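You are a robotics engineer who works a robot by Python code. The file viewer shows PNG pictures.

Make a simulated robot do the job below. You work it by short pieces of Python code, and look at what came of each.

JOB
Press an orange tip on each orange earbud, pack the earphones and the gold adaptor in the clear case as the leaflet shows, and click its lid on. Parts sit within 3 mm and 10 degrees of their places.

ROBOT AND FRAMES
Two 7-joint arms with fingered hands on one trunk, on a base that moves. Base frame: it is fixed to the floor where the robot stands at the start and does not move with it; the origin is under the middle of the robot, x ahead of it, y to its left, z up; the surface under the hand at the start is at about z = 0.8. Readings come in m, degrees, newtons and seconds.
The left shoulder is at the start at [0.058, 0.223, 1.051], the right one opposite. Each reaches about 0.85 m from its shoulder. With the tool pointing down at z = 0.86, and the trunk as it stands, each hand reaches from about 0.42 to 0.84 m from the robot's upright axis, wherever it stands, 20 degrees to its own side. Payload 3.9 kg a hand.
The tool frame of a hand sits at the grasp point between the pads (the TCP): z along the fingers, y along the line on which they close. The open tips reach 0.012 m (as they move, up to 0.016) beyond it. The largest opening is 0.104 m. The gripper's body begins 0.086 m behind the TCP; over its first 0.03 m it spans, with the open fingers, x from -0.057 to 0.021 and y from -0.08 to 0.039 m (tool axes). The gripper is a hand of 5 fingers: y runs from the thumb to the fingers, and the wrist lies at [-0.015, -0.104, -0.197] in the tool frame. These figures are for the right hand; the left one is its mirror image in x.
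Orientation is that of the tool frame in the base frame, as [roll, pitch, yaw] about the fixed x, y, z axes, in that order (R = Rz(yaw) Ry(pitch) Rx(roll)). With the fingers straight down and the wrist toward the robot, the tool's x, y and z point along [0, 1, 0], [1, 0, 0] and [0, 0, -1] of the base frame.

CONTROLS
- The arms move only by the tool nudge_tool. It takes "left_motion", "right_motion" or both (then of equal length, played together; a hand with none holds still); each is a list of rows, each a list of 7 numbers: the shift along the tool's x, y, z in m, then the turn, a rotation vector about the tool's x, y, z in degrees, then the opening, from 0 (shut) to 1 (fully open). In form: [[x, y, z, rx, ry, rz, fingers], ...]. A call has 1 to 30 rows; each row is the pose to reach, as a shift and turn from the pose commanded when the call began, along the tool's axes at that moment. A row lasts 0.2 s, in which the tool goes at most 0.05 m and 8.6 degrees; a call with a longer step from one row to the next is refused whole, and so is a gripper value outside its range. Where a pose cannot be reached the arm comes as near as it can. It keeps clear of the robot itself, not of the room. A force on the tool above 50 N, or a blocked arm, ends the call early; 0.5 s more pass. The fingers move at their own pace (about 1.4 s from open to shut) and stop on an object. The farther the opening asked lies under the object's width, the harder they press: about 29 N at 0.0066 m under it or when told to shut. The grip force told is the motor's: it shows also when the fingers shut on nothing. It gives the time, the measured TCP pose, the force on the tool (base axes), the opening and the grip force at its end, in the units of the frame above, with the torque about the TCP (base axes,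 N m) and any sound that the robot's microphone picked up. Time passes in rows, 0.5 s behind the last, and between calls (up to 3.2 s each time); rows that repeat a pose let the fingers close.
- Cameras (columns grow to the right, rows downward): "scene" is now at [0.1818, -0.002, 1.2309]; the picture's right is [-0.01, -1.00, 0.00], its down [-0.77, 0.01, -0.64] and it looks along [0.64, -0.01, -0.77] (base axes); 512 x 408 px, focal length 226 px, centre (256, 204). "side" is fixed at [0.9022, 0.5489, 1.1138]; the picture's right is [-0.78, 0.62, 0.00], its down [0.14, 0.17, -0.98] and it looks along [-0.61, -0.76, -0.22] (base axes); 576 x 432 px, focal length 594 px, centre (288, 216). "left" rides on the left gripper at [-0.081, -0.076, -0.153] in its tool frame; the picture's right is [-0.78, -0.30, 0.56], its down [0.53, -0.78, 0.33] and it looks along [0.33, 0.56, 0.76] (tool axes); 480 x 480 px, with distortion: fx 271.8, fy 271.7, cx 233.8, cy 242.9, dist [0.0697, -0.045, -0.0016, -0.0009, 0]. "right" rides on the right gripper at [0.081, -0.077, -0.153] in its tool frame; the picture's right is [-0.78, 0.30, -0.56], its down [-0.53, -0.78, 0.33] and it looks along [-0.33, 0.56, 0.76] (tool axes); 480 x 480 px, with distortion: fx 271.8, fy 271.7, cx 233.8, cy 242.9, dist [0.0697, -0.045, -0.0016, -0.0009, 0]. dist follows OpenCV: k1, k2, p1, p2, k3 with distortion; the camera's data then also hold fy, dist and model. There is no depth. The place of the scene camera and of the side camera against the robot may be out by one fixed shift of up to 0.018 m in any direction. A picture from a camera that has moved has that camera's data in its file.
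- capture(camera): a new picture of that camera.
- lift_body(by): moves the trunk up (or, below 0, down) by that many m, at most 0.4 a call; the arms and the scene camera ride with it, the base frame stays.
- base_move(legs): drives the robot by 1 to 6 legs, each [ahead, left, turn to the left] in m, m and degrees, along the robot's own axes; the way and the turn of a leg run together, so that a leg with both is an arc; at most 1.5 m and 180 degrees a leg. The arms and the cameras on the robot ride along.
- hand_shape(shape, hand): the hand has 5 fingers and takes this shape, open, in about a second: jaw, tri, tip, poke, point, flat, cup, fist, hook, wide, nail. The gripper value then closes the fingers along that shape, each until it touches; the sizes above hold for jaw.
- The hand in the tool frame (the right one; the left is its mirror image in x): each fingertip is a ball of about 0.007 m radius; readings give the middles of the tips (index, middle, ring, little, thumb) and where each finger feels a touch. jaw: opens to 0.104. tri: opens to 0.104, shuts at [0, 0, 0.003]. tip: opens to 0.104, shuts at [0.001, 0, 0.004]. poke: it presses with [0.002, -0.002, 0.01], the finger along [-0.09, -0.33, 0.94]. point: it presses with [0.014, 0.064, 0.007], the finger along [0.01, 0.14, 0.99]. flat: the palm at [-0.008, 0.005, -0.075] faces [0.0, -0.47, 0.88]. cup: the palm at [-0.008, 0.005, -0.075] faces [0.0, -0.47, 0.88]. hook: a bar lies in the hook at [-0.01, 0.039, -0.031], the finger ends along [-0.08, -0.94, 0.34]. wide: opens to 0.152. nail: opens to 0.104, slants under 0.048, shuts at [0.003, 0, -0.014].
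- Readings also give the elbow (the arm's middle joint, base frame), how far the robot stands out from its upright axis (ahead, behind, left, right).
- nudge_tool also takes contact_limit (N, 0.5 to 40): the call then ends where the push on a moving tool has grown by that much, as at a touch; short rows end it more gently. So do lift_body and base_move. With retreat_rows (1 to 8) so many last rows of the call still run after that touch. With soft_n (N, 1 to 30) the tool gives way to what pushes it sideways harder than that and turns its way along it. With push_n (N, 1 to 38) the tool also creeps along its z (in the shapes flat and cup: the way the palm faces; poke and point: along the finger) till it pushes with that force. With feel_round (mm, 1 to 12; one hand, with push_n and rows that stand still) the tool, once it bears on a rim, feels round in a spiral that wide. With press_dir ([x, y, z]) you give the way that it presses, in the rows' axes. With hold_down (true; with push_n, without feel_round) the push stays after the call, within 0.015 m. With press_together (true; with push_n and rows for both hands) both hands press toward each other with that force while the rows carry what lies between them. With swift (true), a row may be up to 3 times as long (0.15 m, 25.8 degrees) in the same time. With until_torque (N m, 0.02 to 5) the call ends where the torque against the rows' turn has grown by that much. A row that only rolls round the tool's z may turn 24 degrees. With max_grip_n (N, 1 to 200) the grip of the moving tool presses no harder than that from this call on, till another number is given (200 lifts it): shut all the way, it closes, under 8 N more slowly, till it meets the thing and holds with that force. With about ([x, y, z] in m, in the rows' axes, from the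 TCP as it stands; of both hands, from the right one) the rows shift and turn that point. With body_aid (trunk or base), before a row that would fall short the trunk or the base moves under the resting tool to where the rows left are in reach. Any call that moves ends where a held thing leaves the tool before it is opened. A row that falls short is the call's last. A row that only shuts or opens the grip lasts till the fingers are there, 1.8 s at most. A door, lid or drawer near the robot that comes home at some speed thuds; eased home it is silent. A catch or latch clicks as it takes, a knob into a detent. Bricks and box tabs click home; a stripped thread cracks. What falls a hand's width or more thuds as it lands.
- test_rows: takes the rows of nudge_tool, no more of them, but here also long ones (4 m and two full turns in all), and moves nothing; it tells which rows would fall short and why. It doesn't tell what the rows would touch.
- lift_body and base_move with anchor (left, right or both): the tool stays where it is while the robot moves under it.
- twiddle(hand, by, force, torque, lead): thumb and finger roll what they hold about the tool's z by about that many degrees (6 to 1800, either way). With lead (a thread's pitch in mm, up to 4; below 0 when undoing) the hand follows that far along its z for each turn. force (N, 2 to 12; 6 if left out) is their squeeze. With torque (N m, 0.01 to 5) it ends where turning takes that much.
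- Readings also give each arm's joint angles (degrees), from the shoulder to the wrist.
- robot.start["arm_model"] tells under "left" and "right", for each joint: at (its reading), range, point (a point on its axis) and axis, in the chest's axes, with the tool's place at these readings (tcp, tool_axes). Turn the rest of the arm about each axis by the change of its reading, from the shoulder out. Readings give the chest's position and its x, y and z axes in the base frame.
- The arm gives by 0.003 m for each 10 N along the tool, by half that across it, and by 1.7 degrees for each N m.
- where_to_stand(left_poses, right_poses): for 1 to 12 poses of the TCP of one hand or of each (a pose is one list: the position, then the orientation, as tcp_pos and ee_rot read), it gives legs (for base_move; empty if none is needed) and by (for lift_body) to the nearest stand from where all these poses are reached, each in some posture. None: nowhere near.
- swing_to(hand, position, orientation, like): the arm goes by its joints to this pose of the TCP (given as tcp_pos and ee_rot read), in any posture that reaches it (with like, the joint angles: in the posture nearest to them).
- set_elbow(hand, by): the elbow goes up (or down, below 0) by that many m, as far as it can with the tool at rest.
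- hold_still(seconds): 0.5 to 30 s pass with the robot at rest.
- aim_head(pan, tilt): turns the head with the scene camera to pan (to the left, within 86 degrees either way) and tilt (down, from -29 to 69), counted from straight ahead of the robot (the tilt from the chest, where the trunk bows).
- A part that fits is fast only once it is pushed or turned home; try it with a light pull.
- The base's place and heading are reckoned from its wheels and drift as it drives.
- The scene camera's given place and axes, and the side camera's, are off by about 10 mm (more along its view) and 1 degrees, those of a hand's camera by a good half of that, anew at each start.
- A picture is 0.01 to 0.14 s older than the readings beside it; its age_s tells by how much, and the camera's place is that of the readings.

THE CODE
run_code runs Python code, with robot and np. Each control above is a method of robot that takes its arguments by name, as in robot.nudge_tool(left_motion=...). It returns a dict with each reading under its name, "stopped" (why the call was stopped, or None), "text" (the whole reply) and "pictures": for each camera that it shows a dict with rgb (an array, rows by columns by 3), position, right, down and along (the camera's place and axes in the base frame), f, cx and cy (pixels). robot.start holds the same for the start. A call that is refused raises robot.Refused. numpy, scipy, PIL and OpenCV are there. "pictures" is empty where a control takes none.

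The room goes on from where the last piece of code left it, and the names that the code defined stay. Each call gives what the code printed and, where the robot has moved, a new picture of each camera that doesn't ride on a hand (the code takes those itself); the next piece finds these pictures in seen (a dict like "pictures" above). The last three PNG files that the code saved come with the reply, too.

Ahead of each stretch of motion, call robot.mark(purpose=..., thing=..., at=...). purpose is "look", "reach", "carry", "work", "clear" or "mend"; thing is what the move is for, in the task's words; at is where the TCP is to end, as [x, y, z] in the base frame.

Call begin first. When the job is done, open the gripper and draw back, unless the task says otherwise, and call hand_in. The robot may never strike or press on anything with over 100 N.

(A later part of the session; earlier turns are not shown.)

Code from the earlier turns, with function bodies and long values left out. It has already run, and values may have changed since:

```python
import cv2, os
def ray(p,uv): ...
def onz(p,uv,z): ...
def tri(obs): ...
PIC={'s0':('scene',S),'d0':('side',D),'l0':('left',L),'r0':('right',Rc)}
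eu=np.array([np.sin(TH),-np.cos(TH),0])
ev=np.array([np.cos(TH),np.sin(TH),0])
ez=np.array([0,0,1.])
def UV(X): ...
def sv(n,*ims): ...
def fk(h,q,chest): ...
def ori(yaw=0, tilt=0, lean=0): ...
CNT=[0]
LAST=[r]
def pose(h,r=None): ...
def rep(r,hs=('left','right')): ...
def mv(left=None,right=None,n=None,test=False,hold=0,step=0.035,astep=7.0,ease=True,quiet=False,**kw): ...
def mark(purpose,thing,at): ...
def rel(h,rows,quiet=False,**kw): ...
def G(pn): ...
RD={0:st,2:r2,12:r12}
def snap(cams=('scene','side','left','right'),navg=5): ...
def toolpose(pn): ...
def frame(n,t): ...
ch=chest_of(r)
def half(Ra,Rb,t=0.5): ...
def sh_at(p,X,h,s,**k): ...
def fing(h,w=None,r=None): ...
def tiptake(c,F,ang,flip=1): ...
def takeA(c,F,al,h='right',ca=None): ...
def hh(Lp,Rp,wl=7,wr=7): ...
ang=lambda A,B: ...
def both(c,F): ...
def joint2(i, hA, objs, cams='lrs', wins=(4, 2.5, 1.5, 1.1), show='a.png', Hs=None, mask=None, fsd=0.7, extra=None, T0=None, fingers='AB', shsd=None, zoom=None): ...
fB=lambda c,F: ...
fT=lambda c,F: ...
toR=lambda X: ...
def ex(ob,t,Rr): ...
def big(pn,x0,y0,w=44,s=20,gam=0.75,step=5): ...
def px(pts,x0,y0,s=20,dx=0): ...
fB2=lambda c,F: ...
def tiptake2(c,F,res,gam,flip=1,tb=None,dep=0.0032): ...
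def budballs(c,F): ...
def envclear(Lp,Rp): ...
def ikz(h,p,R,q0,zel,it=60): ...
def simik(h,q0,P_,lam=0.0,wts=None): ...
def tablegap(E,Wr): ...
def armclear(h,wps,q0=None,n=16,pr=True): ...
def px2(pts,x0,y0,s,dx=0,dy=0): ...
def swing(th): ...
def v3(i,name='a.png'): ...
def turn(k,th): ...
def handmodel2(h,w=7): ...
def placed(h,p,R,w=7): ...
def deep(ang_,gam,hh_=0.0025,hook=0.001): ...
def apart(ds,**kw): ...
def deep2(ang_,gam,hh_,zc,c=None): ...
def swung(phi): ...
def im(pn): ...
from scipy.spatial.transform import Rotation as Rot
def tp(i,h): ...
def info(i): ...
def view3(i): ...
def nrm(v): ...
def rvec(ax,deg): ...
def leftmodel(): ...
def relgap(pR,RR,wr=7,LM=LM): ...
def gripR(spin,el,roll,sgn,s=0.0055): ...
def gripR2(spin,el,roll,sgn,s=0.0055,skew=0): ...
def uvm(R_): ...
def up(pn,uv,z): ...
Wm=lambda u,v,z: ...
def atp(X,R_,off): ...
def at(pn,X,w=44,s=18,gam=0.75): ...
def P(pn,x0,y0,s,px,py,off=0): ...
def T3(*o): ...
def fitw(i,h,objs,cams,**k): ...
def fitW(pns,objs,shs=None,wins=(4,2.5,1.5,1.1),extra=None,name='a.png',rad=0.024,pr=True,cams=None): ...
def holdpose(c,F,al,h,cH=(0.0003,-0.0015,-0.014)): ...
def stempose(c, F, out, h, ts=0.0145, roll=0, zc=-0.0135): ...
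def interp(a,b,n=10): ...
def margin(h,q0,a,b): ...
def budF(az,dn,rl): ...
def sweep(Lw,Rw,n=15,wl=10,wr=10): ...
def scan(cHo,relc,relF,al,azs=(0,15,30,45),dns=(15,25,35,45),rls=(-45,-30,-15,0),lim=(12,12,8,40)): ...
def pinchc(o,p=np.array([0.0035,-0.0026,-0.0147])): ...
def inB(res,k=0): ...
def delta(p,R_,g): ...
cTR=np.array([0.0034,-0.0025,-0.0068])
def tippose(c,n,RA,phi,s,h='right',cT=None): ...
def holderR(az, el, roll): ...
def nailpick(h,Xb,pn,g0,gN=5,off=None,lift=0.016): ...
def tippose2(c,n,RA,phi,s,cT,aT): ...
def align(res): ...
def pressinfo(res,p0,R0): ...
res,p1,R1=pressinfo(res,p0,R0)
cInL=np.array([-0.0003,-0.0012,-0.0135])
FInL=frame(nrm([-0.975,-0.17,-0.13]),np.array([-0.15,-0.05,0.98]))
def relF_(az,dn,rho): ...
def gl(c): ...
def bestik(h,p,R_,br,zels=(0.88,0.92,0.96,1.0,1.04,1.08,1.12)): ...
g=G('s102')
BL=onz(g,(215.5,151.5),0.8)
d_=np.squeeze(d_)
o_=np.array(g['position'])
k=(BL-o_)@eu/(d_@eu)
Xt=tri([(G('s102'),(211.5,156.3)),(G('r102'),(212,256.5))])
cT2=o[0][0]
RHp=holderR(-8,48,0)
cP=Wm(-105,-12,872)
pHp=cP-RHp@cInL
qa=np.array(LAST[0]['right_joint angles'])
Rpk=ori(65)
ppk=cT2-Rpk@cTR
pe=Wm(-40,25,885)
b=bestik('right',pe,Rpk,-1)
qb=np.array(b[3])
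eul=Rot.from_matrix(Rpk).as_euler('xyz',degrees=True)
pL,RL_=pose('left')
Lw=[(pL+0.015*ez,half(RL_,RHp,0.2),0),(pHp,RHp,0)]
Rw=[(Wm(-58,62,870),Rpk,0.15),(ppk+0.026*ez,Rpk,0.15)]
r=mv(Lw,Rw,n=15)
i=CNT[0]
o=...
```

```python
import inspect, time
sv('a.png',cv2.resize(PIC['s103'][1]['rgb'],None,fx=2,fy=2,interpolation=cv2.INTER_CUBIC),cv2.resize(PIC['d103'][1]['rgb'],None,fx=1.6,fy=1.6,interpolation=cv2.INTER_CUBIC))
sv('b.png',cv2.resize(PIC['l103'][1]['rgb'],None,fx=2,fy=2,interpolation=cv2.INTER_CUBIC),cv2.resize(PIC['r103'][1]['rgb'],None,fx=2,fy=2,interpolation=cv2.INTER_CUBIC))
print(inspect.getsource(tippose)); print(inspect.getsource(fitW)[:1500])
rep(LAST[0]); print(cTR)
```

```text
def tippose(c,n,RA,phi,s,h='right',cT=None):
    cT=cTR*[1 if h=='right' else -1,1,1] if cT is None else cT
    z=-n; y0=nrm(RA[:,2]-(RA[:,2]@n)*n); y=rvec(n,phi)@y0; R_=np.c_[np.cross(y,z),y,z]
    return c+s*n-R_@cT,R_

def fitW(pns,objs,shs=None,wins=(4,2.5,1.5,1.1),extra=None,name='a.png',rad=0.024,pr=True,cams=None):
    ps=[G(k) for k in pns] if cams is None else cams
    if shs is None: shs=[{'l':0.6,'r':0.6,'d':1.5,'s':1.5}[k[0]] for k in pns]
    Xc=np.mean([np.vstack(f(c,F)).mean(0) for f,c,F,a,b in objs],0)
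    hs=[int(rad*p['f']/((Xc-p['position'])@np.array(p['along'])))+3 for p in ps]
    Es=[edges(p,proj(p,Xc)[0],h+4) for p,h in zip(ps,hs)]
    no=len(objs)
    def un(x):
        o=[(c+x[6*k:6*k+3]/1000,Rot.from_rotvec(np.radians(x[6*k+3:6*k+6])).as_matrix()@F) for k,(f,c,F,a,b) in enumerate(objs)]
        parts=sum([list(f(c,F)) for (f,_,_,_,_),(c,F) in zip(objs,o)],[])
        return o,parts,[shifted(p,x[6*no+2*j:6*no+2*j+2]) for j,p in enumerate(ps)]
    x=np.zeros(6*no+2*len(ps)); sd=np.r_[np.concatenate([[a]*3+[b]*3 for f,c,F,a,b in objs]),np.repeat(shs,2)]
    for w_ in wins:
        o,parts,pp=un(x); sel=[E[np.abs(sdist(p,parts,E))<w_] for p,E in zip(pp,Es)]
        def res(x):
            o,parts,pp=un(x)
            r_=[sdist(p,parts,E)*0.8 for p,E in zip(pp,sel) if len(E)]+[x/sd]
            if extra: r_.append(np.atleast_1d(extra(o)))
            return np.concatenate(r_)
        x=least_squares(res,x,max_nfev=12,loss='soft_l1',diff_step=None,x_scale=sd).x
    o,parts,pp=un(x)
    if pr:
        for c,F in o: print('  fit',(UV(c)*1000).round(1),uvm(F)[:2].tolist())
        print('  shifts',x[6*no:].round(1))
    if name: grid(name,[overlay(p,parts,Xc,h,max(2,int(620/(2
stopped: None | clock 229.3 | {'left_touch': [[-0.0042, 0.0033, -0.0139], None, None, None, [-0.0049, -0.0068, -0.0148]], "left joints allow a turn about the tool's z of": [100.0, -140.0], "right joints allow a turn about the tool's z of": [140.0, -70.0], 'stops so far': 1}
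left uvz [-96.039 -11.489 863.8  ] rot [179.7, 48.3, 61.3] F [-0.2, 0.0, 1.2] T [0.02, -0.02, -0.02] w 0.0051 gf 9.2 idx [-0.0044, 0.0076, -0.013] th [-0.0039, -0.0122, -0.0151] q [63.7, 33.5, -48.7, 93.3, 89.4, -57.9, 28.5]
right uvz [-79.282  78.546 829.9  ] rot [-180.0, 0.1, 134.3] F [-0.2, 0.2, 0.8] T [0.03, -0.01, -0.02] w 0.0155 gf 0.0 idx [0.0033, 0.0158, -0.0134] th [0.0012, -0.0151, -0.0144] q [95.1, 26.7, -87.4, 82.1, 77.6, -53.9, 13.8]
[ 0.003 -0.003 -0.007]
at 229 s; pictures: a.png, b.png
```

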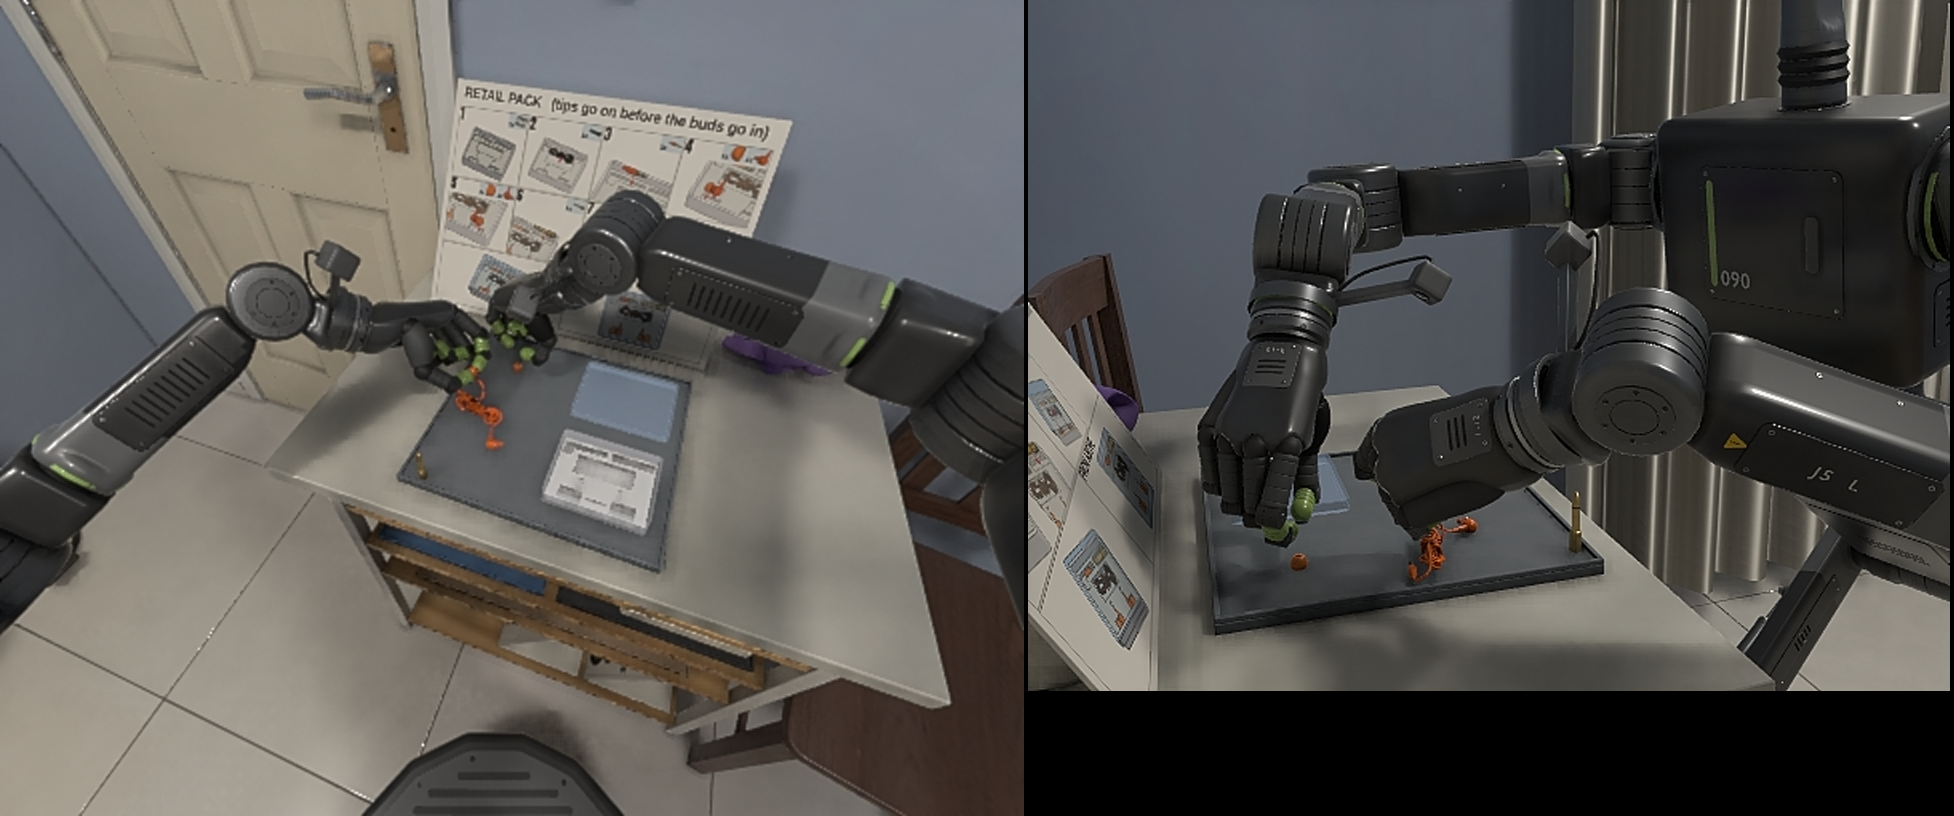

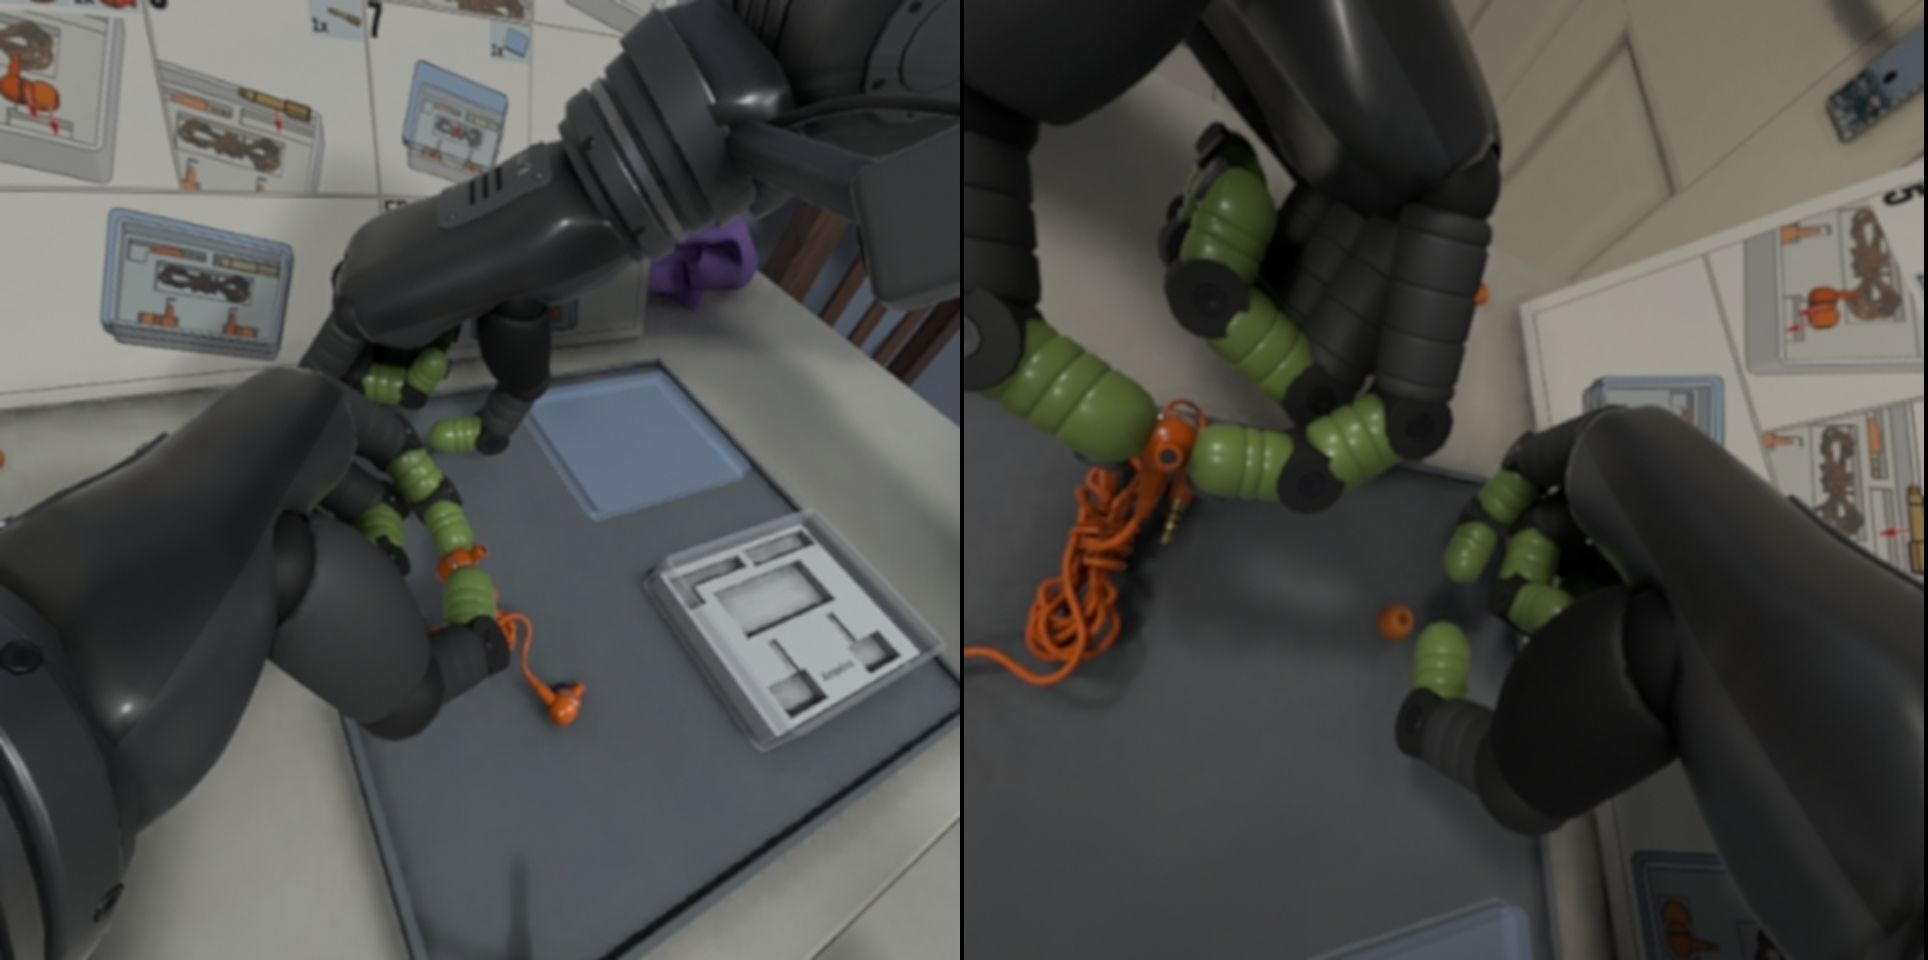

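```python
X2=o[0][0].copy()
mark('reach','second orange tip',[X2[0],X2[1],0.8012])
r=nailpick('right',X2,'r103',0.14)
snap(); i=CNT[0]
pc,Rc=toolpose('r%d'%i); print('tip in R',Rc.T@(X2-pc)*1000)
sv('a.png',at('r%d'%i,X2,60,14),at('d%d'%i,X2,60,14))
```

```text
d [-0.386 -1.024 27.058]
stopped: stopped in row 5 (right hand): the force on the tool changed by as much as was asked; the commanded pose now lies on the row's line, as far along as the tool got | clock 231.6 | {'left_touch': [[-0.0042, 0.0039, -0.0139], None, None, None, [-0.004, -0.0078, -0.0143]], 'right_touch': [[0.0064, 0.0134, -0.0074], None, None, None, None], "right joints allow a turn about the tool's z of": [100.0, -70.0], 'stops so far': 1, 'stopped in row 5 (right hand)': "the force on the tool changed by as much as was asked; the commanded pose now lies on the row's line, as far along as the tool got"}
right uvz [-79.06   78.523 800.6  ] rot [179.9, 0.0, 134.2] F [0.7, 0.0, 1.3] T [0.01, -0.01, -0.03] w 0.0149 gf 0.0 idx [0.0035, 0.0138, -0.0143] th [0.0012, -0.0151, -0.0144] q [93.2, 26.6, -89.3, 81.6, 76.1, -50.8, 14.1]
snap 104
tip in R [ 2.051 -1.505 -6.881]
at 232 s; pictures: scene, side, a.png
```

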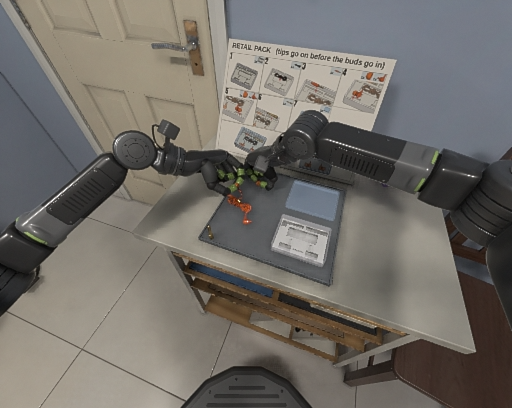

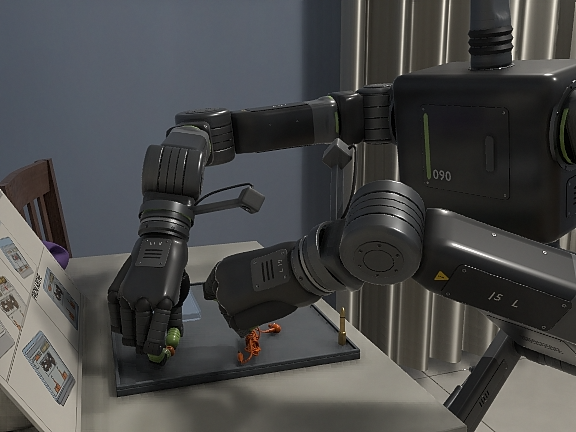

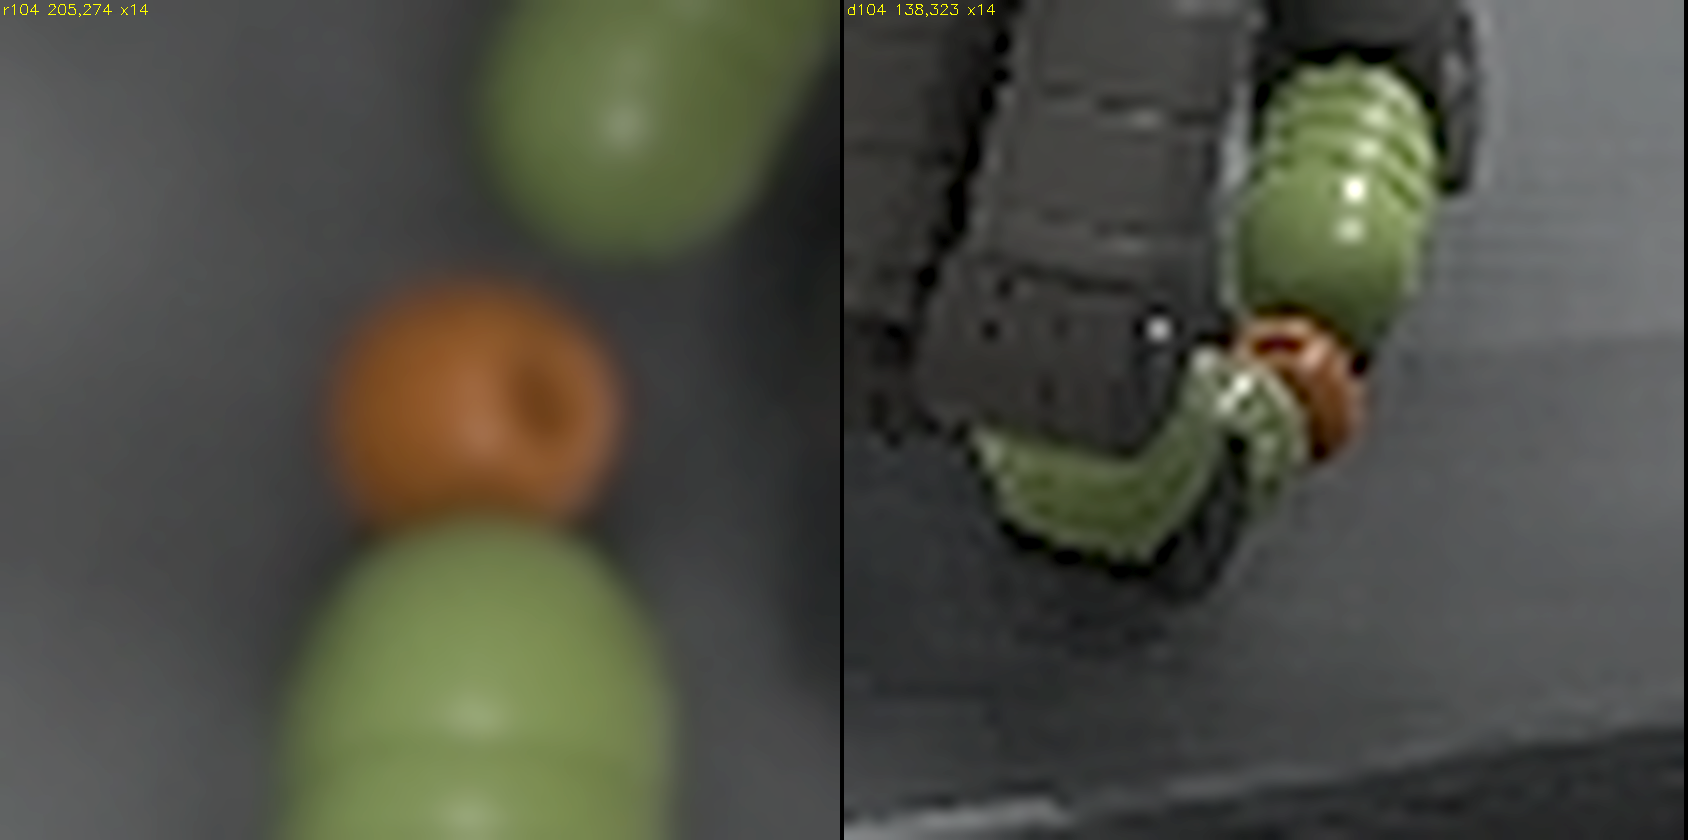

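```python
o2=fitW(['r104'],[(fT,X2,frame(ez,eu),1.0,1)],shs=[0.1],extra=lambda o:[(o[0][0][2]-X2[2])*1000/0.2])
pc,Rc=toolpose('r104'); print('tip in R',Rc.T@(o2[0][0]-pc)*1000, RD[104]['right_fingertips'])
```

```text
fit [-79.1  75.1 808.6] [[0.0, 0.0, 1.0], [1.0, -0.0, -0.0]]
  shifts [-0.  0.]
tip in R [ 2.277 -1.415 -6.934] [[0.0035, 0.0138, -0.0143], [-0.009, -0.0044, -0.0472], [-0.0244, -0.0068, -0.0563], [-0.0357, -0.0084, -0.0622], [0.0012, -0.0151, -0.0144]]
at 232 s; pictures: a.png
```

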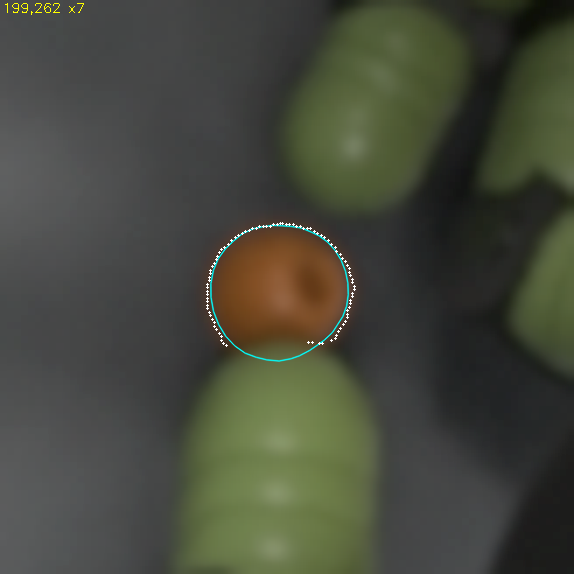

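```python
r=rel('right',[[0]*7]*3,max_grip_n=6,push_n=3)
mark('carry','second orange tip',Wm(-79,78.5,821))
r=rel('right',[[0,0,-0.004,0,0,0,0],[0,0,-0.012,0,0,0,0],[0,0,-0.020,0,0,0,0]])
snap(); i=CNT[0]
pc,Rc=toolpose('r%d'%i)
c0=pc+Rc@np.array([0.003,-0.0012,-0.0065])
o=fitW(['r%d'%i,'l%d'%i,'d%d'%i],[(fT,c0,frame(ez,eu),1.0,6)],shs=[0.1,1.5,2])
print('tip in R',Rc.T@(o[0][0]-pc)*1000,Rc.T@o[0][1][:,0])
sv('b.png',at('r%d'%i,c0,60,14),at('d%d'%i,c0,60,14))
```

```text
stopped: None | clock 233.3 | {'left_mean force': [-0.13, -0.08, -0.24], 'left_touch': [[-0.0039, 0.004, -0.0141], None, None, None, [-0.0042, -0.0069, -0.0141]], 'right_mean force': [0.54, -0.03, 2.81], 'right_touch': [[0.0036, 0.0049, -0.0077], None, None, None, [0.0034, -0.0071, -0.01]], "right joints allow a turn about the tool's z of": [100.0, -70.0], 'stops so far': 1}
right uvz [-79.234  78.137 802.5  ] rot [179.9, 0.1, 134.2] F [0.3, -0.3, 3.0] T [0.0, 0.01, -0.03] w 0.0068 gf 6.1 idx [0.0039, 0.0093, -0.0142] th [0.0031, -0.012, -0.0155] q [93.2, 26.6, -89.3, 81.5, 76.2, -50.7, 14.0]
stopped: None | clock 234.3 | {'left_touch': [[-0.0046, 0.0041, -0.014], None, None, None, [-0.0043, -0.0068, -0.0151]], 'right_touch': [[0.0034, 0.0037, -0.0093], None, None, None, [0.0024, -0.0069, -0.0101]], "right joints allow a turn about the tool's z of": [140.0, -70.0], 'stops so far': 1}
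right uvz [-79.072  78.839 820.2  ] rot [-180.0, 0.1, 134.3] F [-0.3, -0.1, 0.2] T [-0.02, 0.03, -0.03] w 0.0062 gf 6.1 idx [0.0038, 0.009, -0.0123] th [0.0031, -0.012, -0.0155] q [94.7, 26.8, -88.2, 82.2, 77.3, -52.8, 13.9]
snap 105
Traceback (most recent call last):
  File "code234", line 7, in <module>
    o=fitW(['r%d'%i,'l%d'%i,'d%d'%i],[(fT,c0,frame(ez,eu),1.0,6)],shs=[0.1,1.5,2])
  File "code178", line 7, in fitW
    Es=[edges(p,proj(p,Xc)[0],h+4) for p,h in zip(ps,hs)]
        ~~~~~^^^^^^^^^^^^^^^^^^^^^
  File "code78", line 12, in edges
    P_=np.vstack([k[:,0] for k in cs if len(k)>25])
ValueError: need at least one array to concatenate
at 234 s; pictures: scene, side
```

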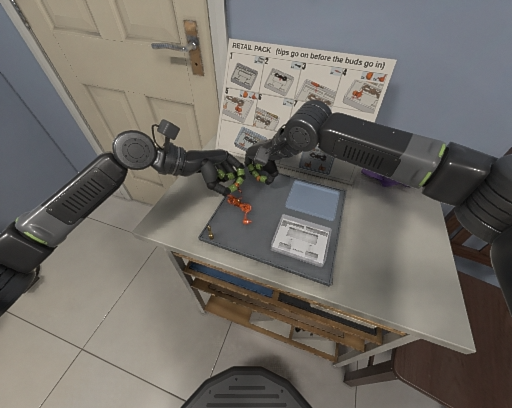

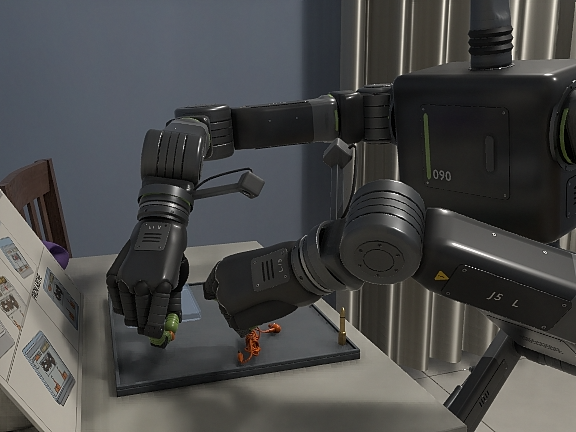

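```python
o=fitW(['r%d'%i,'d%d'%i],[(fT,c0,frame(ez,eu),1.0,6)],shs=[0.1,2])
print('tip in R',Rc.T@(o[0][0]-pc)*1000,Rc.T@o[0][1][:,0])
sv('b.png',at('r%d'%i,c0,60,14),at('d%d'%i,c0,60,14))
```

```text
fit [-79.   74.3 826.8] [[0.02, -0.03, 1.0], [1.0, 0.0, -0.02]]
  shifts [ 0.  -0.  -1.   0.4]
tip in R [ 3.618 -1.815 -6.456] [ 0.016 -0.035 -0.999]
at 234 s; pictures: a.png, b.png
```

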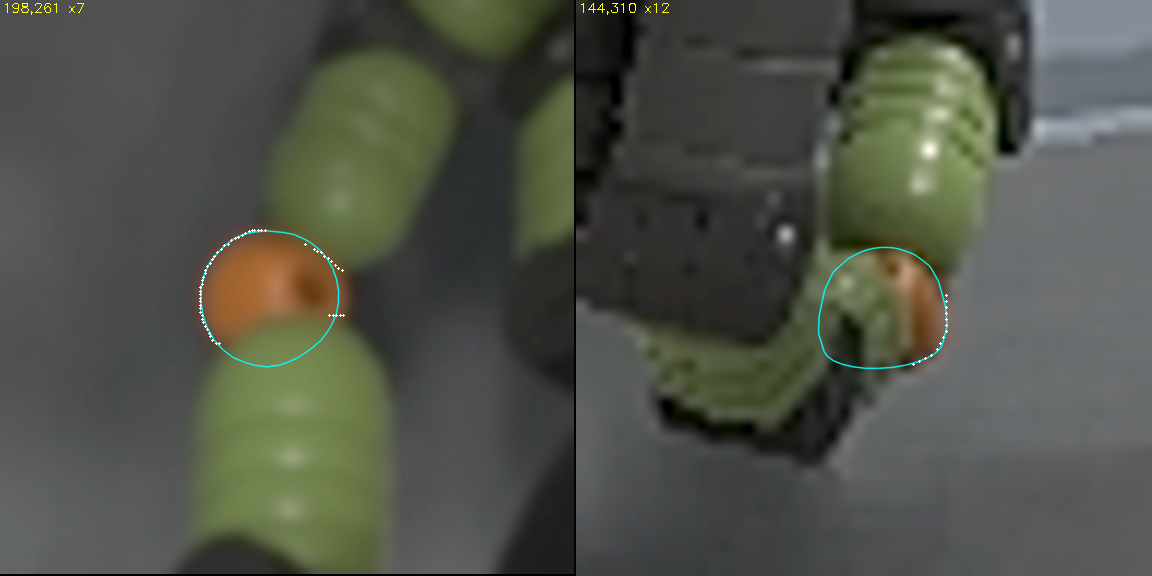

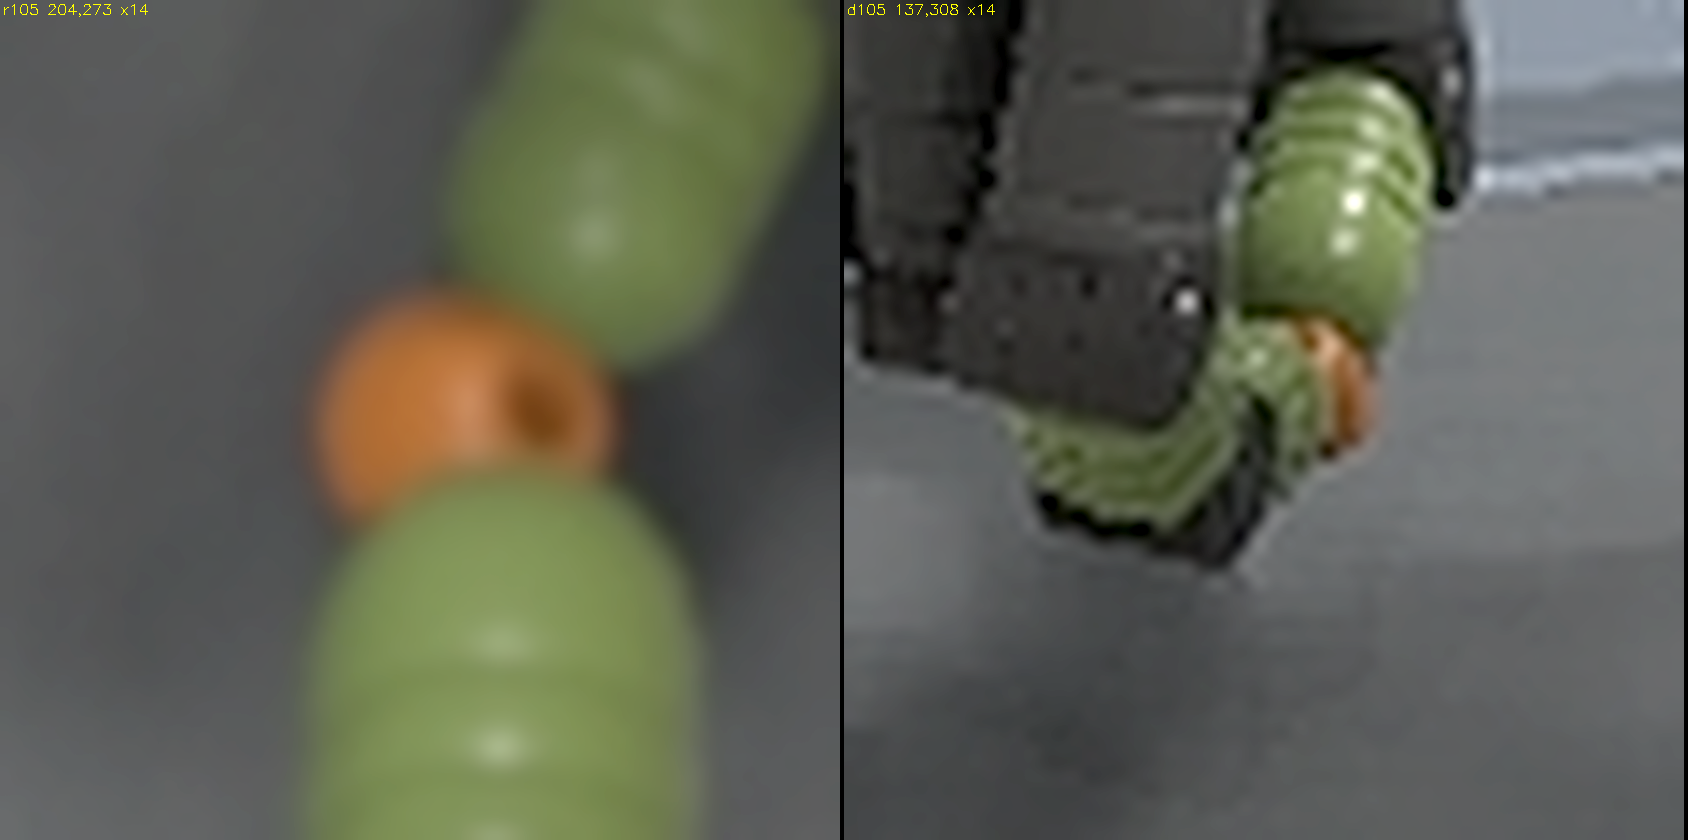

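```python
cTip=np.array([0.0033,-0.0016,-0.0064]); aTip=nrm(np.array([0.0,-0.02,-1]))
pL,RL=toolpose('l105'); print(cInL*1000,FInL.round(2))
cP=pL+RL@cInL; nP=RL@FInL[:,0]; print(UV(cP)*1000,uvm(RL@FInL))
pT,RT=tippose2(cP,nP,RHp,180,0.028,cTip,aTip); print(UV(pT)*1000,uvm(RT),ang(pose('right')[1],RT))
pn_,Rn_=pose('right')
Rm=half(Rn_,RT) if 'half' in globals() else None
```

```text
[ -0.3  -1.2 -13.5] [[-0.98 -0.12 -0.17]
 [-0.17 -0.05  0.98]
 [-0.13  0.99  0.02]]
[-104.952  -13.016  874.371] [[ 0.53 -0.24  0.82]
 [ 0.81 -0.15 -0.57]
 [ 0.26  0.96  0.12]]
[-93.995 -14.868 893.207] [[-0.25 -0.96 -0.12]
 [-0.82  0.14  0.55]
 [-0.51  0.24 -0.83]] 36.41938302469599
at 234 s; pictures: none, as the robot has not moved
```

```python
Rw=[(Wm(-60,62,865),half(Rn_,RT,0.35),0),(pT+0.022*nP+0.004*ev,half(Rn_,RT,0.9),0),(pT,RT,0)]
armclear('right',Rw); sweep(None,Rw,15); mv(None,Rw,test=True)
```

```text
right forearm-table min 116 (row 15) end 116 | margin min 27 end 29 | elbow z end 0.978 [ 82.  42. -78. 115.  41. -31.  32.]
hands [27, 28, 26, 24, 22, 18, 12, 11, 16, 24, 30, 36, 37, 27, 19] Lindex-Rindex
env [24, np.float64(29.535352294349142), np.float64(33.629958708014165), np.float64(38.161709394777674), 43, 43, 43, 43, 43, 43, 43, 43, 43, 43, 43]
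8 every row is in reach
right fingertips at the last pose, as now bent (base frame): [[0.527, 0.018, 0.908], [0.514, -0.015, 0.942], [0.523, -0.029, 0.948], [0.531, -0.038, 0.952], [0.517, 0.001, 0.899]]
at 234 s; pictures: scene, side
```

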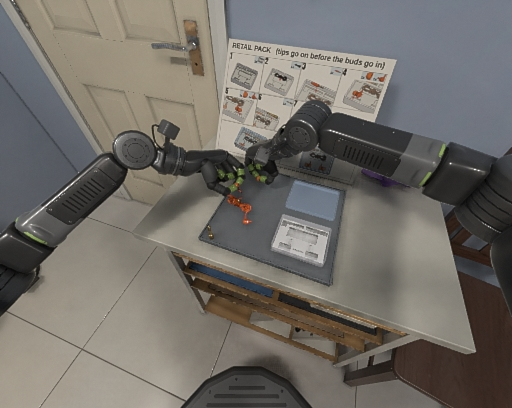

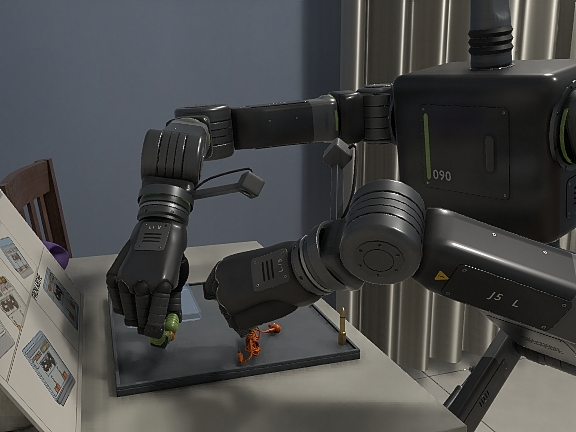

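```python
Rw=[(Wm(-48,58,865),half(Rn_,RT,0.35),0),(pT+0.022*nP+0.004*ev,half(Rn_,RT,0.9),0),(pT,RT,0)]
sweep(None,Rw,15)
mark('carry','second orange tip',pT)
r=mv(None,Rw,n=10)
snap(navg=8); i=CNT[0]
pL,RL=toolpose('l%d'%i); pR,RR=toolpose('r%d'%i)
res=joint2(i,'left',[[fB2,pL+RL@cInL,RL@FInL,1.0,6],[fT,pR+RR@cTip,frame(RR@aTip,RR[:,0]),1.0,4]],cams='lr')
align(res)
sv('b.png',big('l%d'%i,200,235,80,11,gam=0.7),big('r%d'%i,185,260,80,11,gam=0.7))
```

```text
hands [28, 27, 25, 24, 23, 22, 17, 17, 20, 27, 32, 36, 37, 27, 19] Lindex-Rindex
env [24, 30, np.float64(35.50903490575447), np.float64(40.83803207612097), 43, 43, 43, 43, 43, 43, 43, 43, 43, 43, 43]
stopped: None | clock 236.8 | {'left_touch': [[-0.0036, 0.0045, -0.0142], None, None, None, [-0.0036, -0.0064, -0.0151]], 'right_touch': [[0.0023, 0.0045, -0.0092], None, None, None, [0.0035, -0.0069, -0.0105]], "right joints allow a turn about the tool's z of": [100.0, -10.0], 'stops so far': 1}
right uvz [-95.207 -16.52  892.5  ] rot [146.5, 7.0, 144.9] F [0.5, 0.6, -0.1] T [0.03, -0.01, 0.01] w 0.0063 gf 5.7 idx [0.0038, 0.009, -0.0123] th [0.0031, -0.012, -0.0155] q [81.7, 41.5, -77.9, 115.3, 41.3, -31.4, 31.7]
snap 106
Traceback (most recent call last):
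  File "code238", line 7, in <module>
    res=joint2(i,'left',[[fB2,pL+RL@cInL,RL@FInL,1.0,6],[fT,pR+RR@cTip,frame(RR@aTip,RR[:,0]),1.0,4]],cams='lr')
  File "code55", line 9, in gedges
    P_=np.vstack([k[:,0] for k in cs if len(k)>25]); ok=(P_.min(1)>4)&(P_[:,0]<m.shape[1]-5)&(P_[:,1]<m.shape[0]-5)
ValueError: need at least one array to concatenate
at 237 s; pictures: scene, side
```

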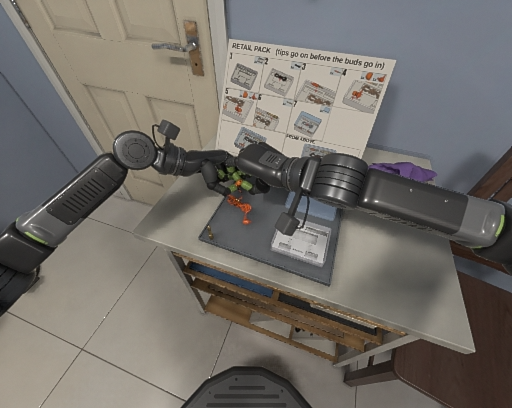

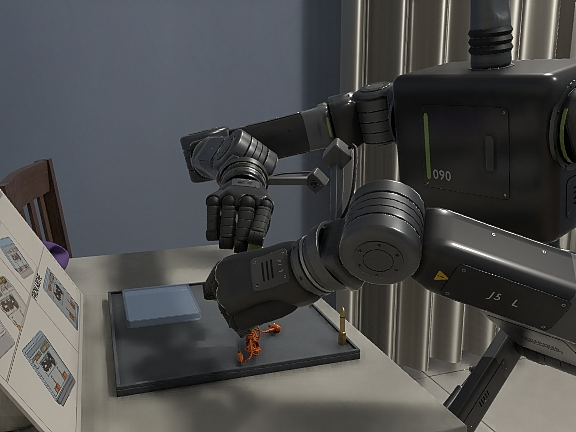

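```python
def tipobs(i,cT,aT,cB,FB,sb=(1.0,6),stp=(1.0,4)):
    pL,RL=toolpose('l%d'%i); pR,RR=toolpose('r%d'%i)
    return [[fB2,cB,FB,*sb],[fT,RL.T@(pR+RR@cT-pL),RL.T@frame(RR@aT,RR[:,0]),*stp]]
res=joint2(i,'left',tipobs(i,cTip,aTip,cInL,FInL),cams='lr')
align(res)
sv('b.png',big('l%d'%i,200,235,80,11,gam=0.7),big('r%d'%i,185,260,80,11,gam=0.7))
```

```text
dt [-0.75 -0.67  2.19] A fingers [[-4.5, 8.3, -13.3], [-4.3, -12.1, -15.6]] B fingers [[2.9, 8.5, -12.7], [2.9, -11.6, -15.8]] shifts [-0.2  0.  -0.3 -0.1]
  in left [  0.5  -1.2 -12. ] [-0.964 -0.133 -0.232] [-0.22 -0.11  0.97] | in right [ 0.9 -2.4 23.2] [-0.028  0.082 -0.996] [ 0.06 -0.99 -0.08]
  in left [-27.6  -9.5 -18.4] [-0.969 -0.203 -0.138] [ 0.2  -0.98  0.  ] | in right [ 4.5 -0.4 -6.5] [ 0.04  -0.014 -0.999] [1.   0.   0.04]
nozzle end depth in tip -15.7 lateral [-3.42 -0.97 -0.12] angle [5.5 3.9 0.2]
at 237 s; pictures: a.png, b.png
```

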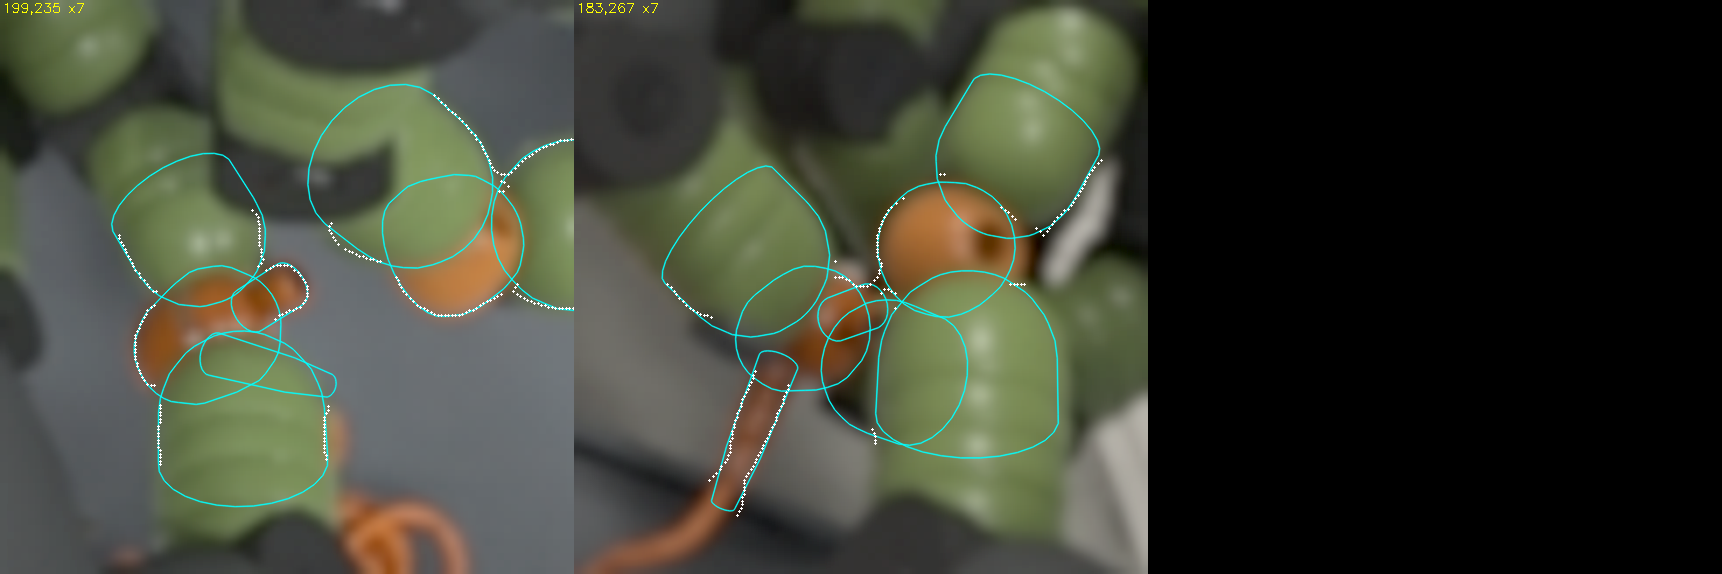

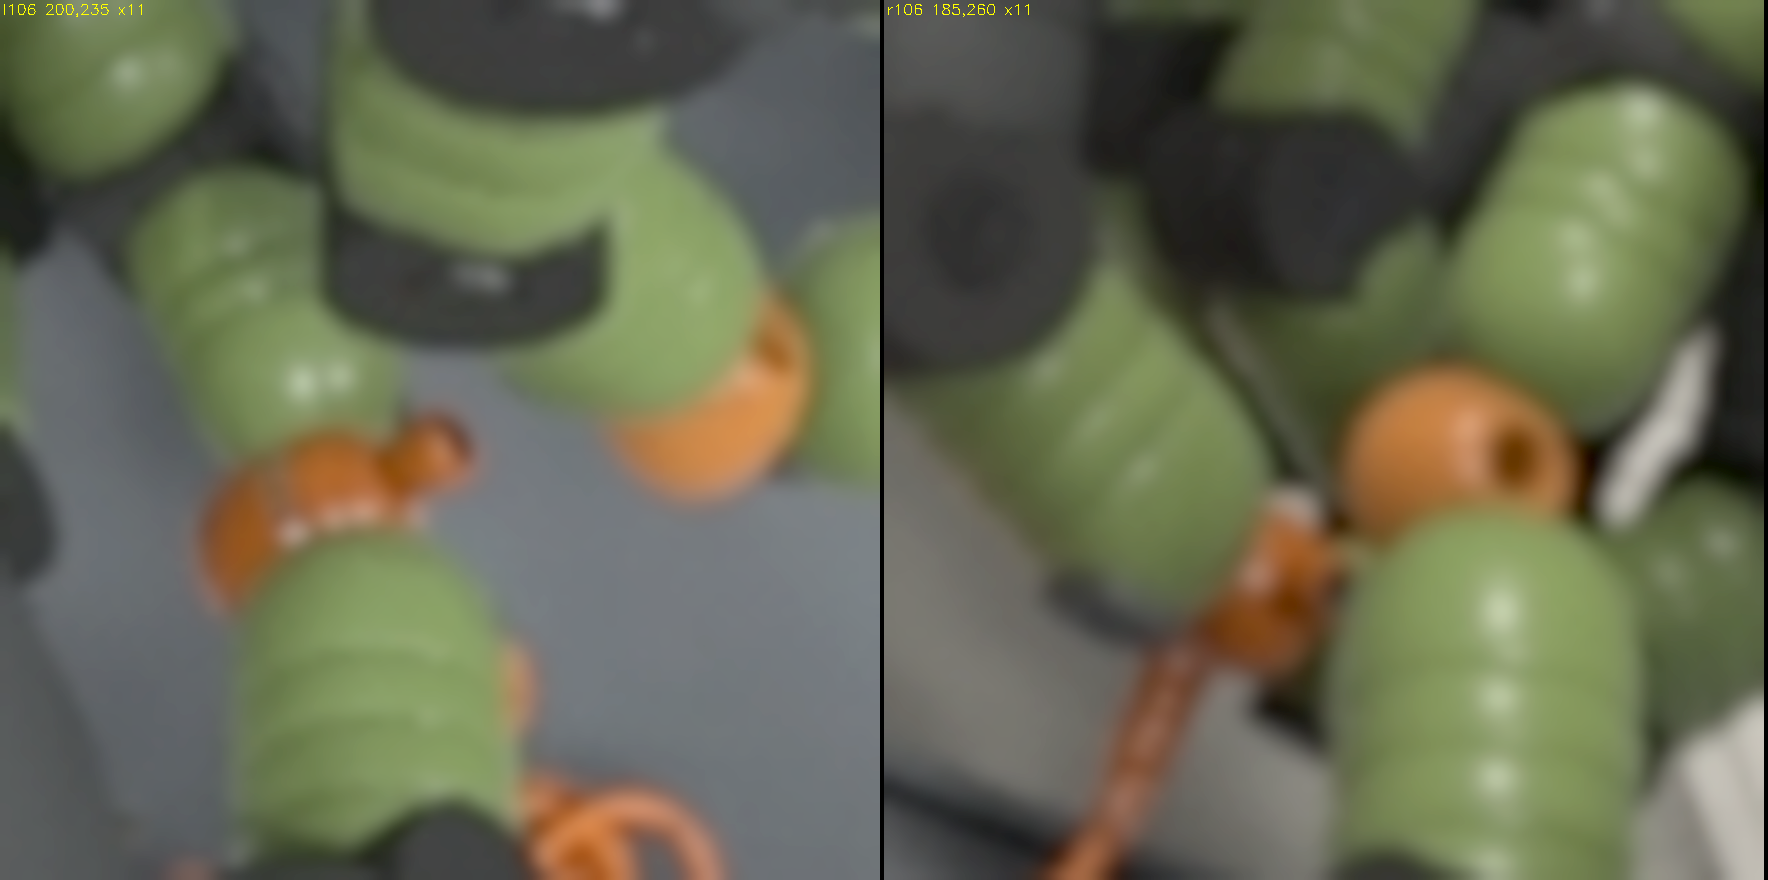

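```python
mark('work','second orange tip onto the left earbud',pT-0.02*nP)
r=rel('left',[[0]*7],max_grip_n=14)
snap(navg=8); i=CNT[0]
cTip=np.array([0.0036,-0.0013,-0.0064])
res=joint2(i,'left',tipobs(i,cTip,aTip,cInL,FInL,stp=(0.6,3)),cams='lr')
align(res)
```

```text
stopped: None | clock 237.1 | {'left_mean force': [-0.2, 0.15, -0.15], 'left_touch': [[-0.0039, 0.0037, -0.0138], None, None, None, [-0.0042, -0.0075, -0.0149]], 'right_mean force': [0.17, 0.05, 0.02], 'right_touch': [[0.002, 0.0033, -0.0084], None, None, None, [0.0033, -0.0068, -0.0107]], "left joints allow a turn about the tool's z of": [100.0, -150.0], 'stops so far': 1}
left uvz [-95.794 -11.289 863.9  ] rot [179.9, 48.2, 61.5] F [0.1, 0.7, -0.8] T [0.0, 0.03, 0.03] w 0.0051 gf 14.3 idx [-0.0039, 0.0078, -0.0135] th [-0.004, -0.0117, -0.0149] q [63.9, 33.5, -48.7, 93.2, 89.4, -58.0, 28.5]
snap 107
dt [-0.84 -0.73  2.  ] A fingers [[-4.1, 8.5, -13.5], [-4.4, -11.7, -15.8]] B fingers [[3.0, 8.6, -12.8], [2.8, -11.7, -15.8]] shifts [-0.4 -0.2 -0.3 -0. ]
  in left [  0.4  -1.  -12.5] [-0.967 -0.111 -0.227] [-0.21 -0.13  0.97] | in right [ 0.9 -1.8 22.9] [-0.049  0.077 -0.996] [ 0.09 -0.99 -0.08]
  in left [-27.3  -9.2 -18.3] [-0.974 -0.193 -0.119] [ 0.19 -0.98 -0.  ] | in right [ 4.4 -0.4 -6.3] [ 0.029 -0.034 -0.999] [1.   0.   0.03]
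nozzle end depth in tip -15.2 lateral [-3.76 -0.8  -0.08] angle [6.3 4.5 0. ]
at 237 s; pictures: scene, side, a.png
```

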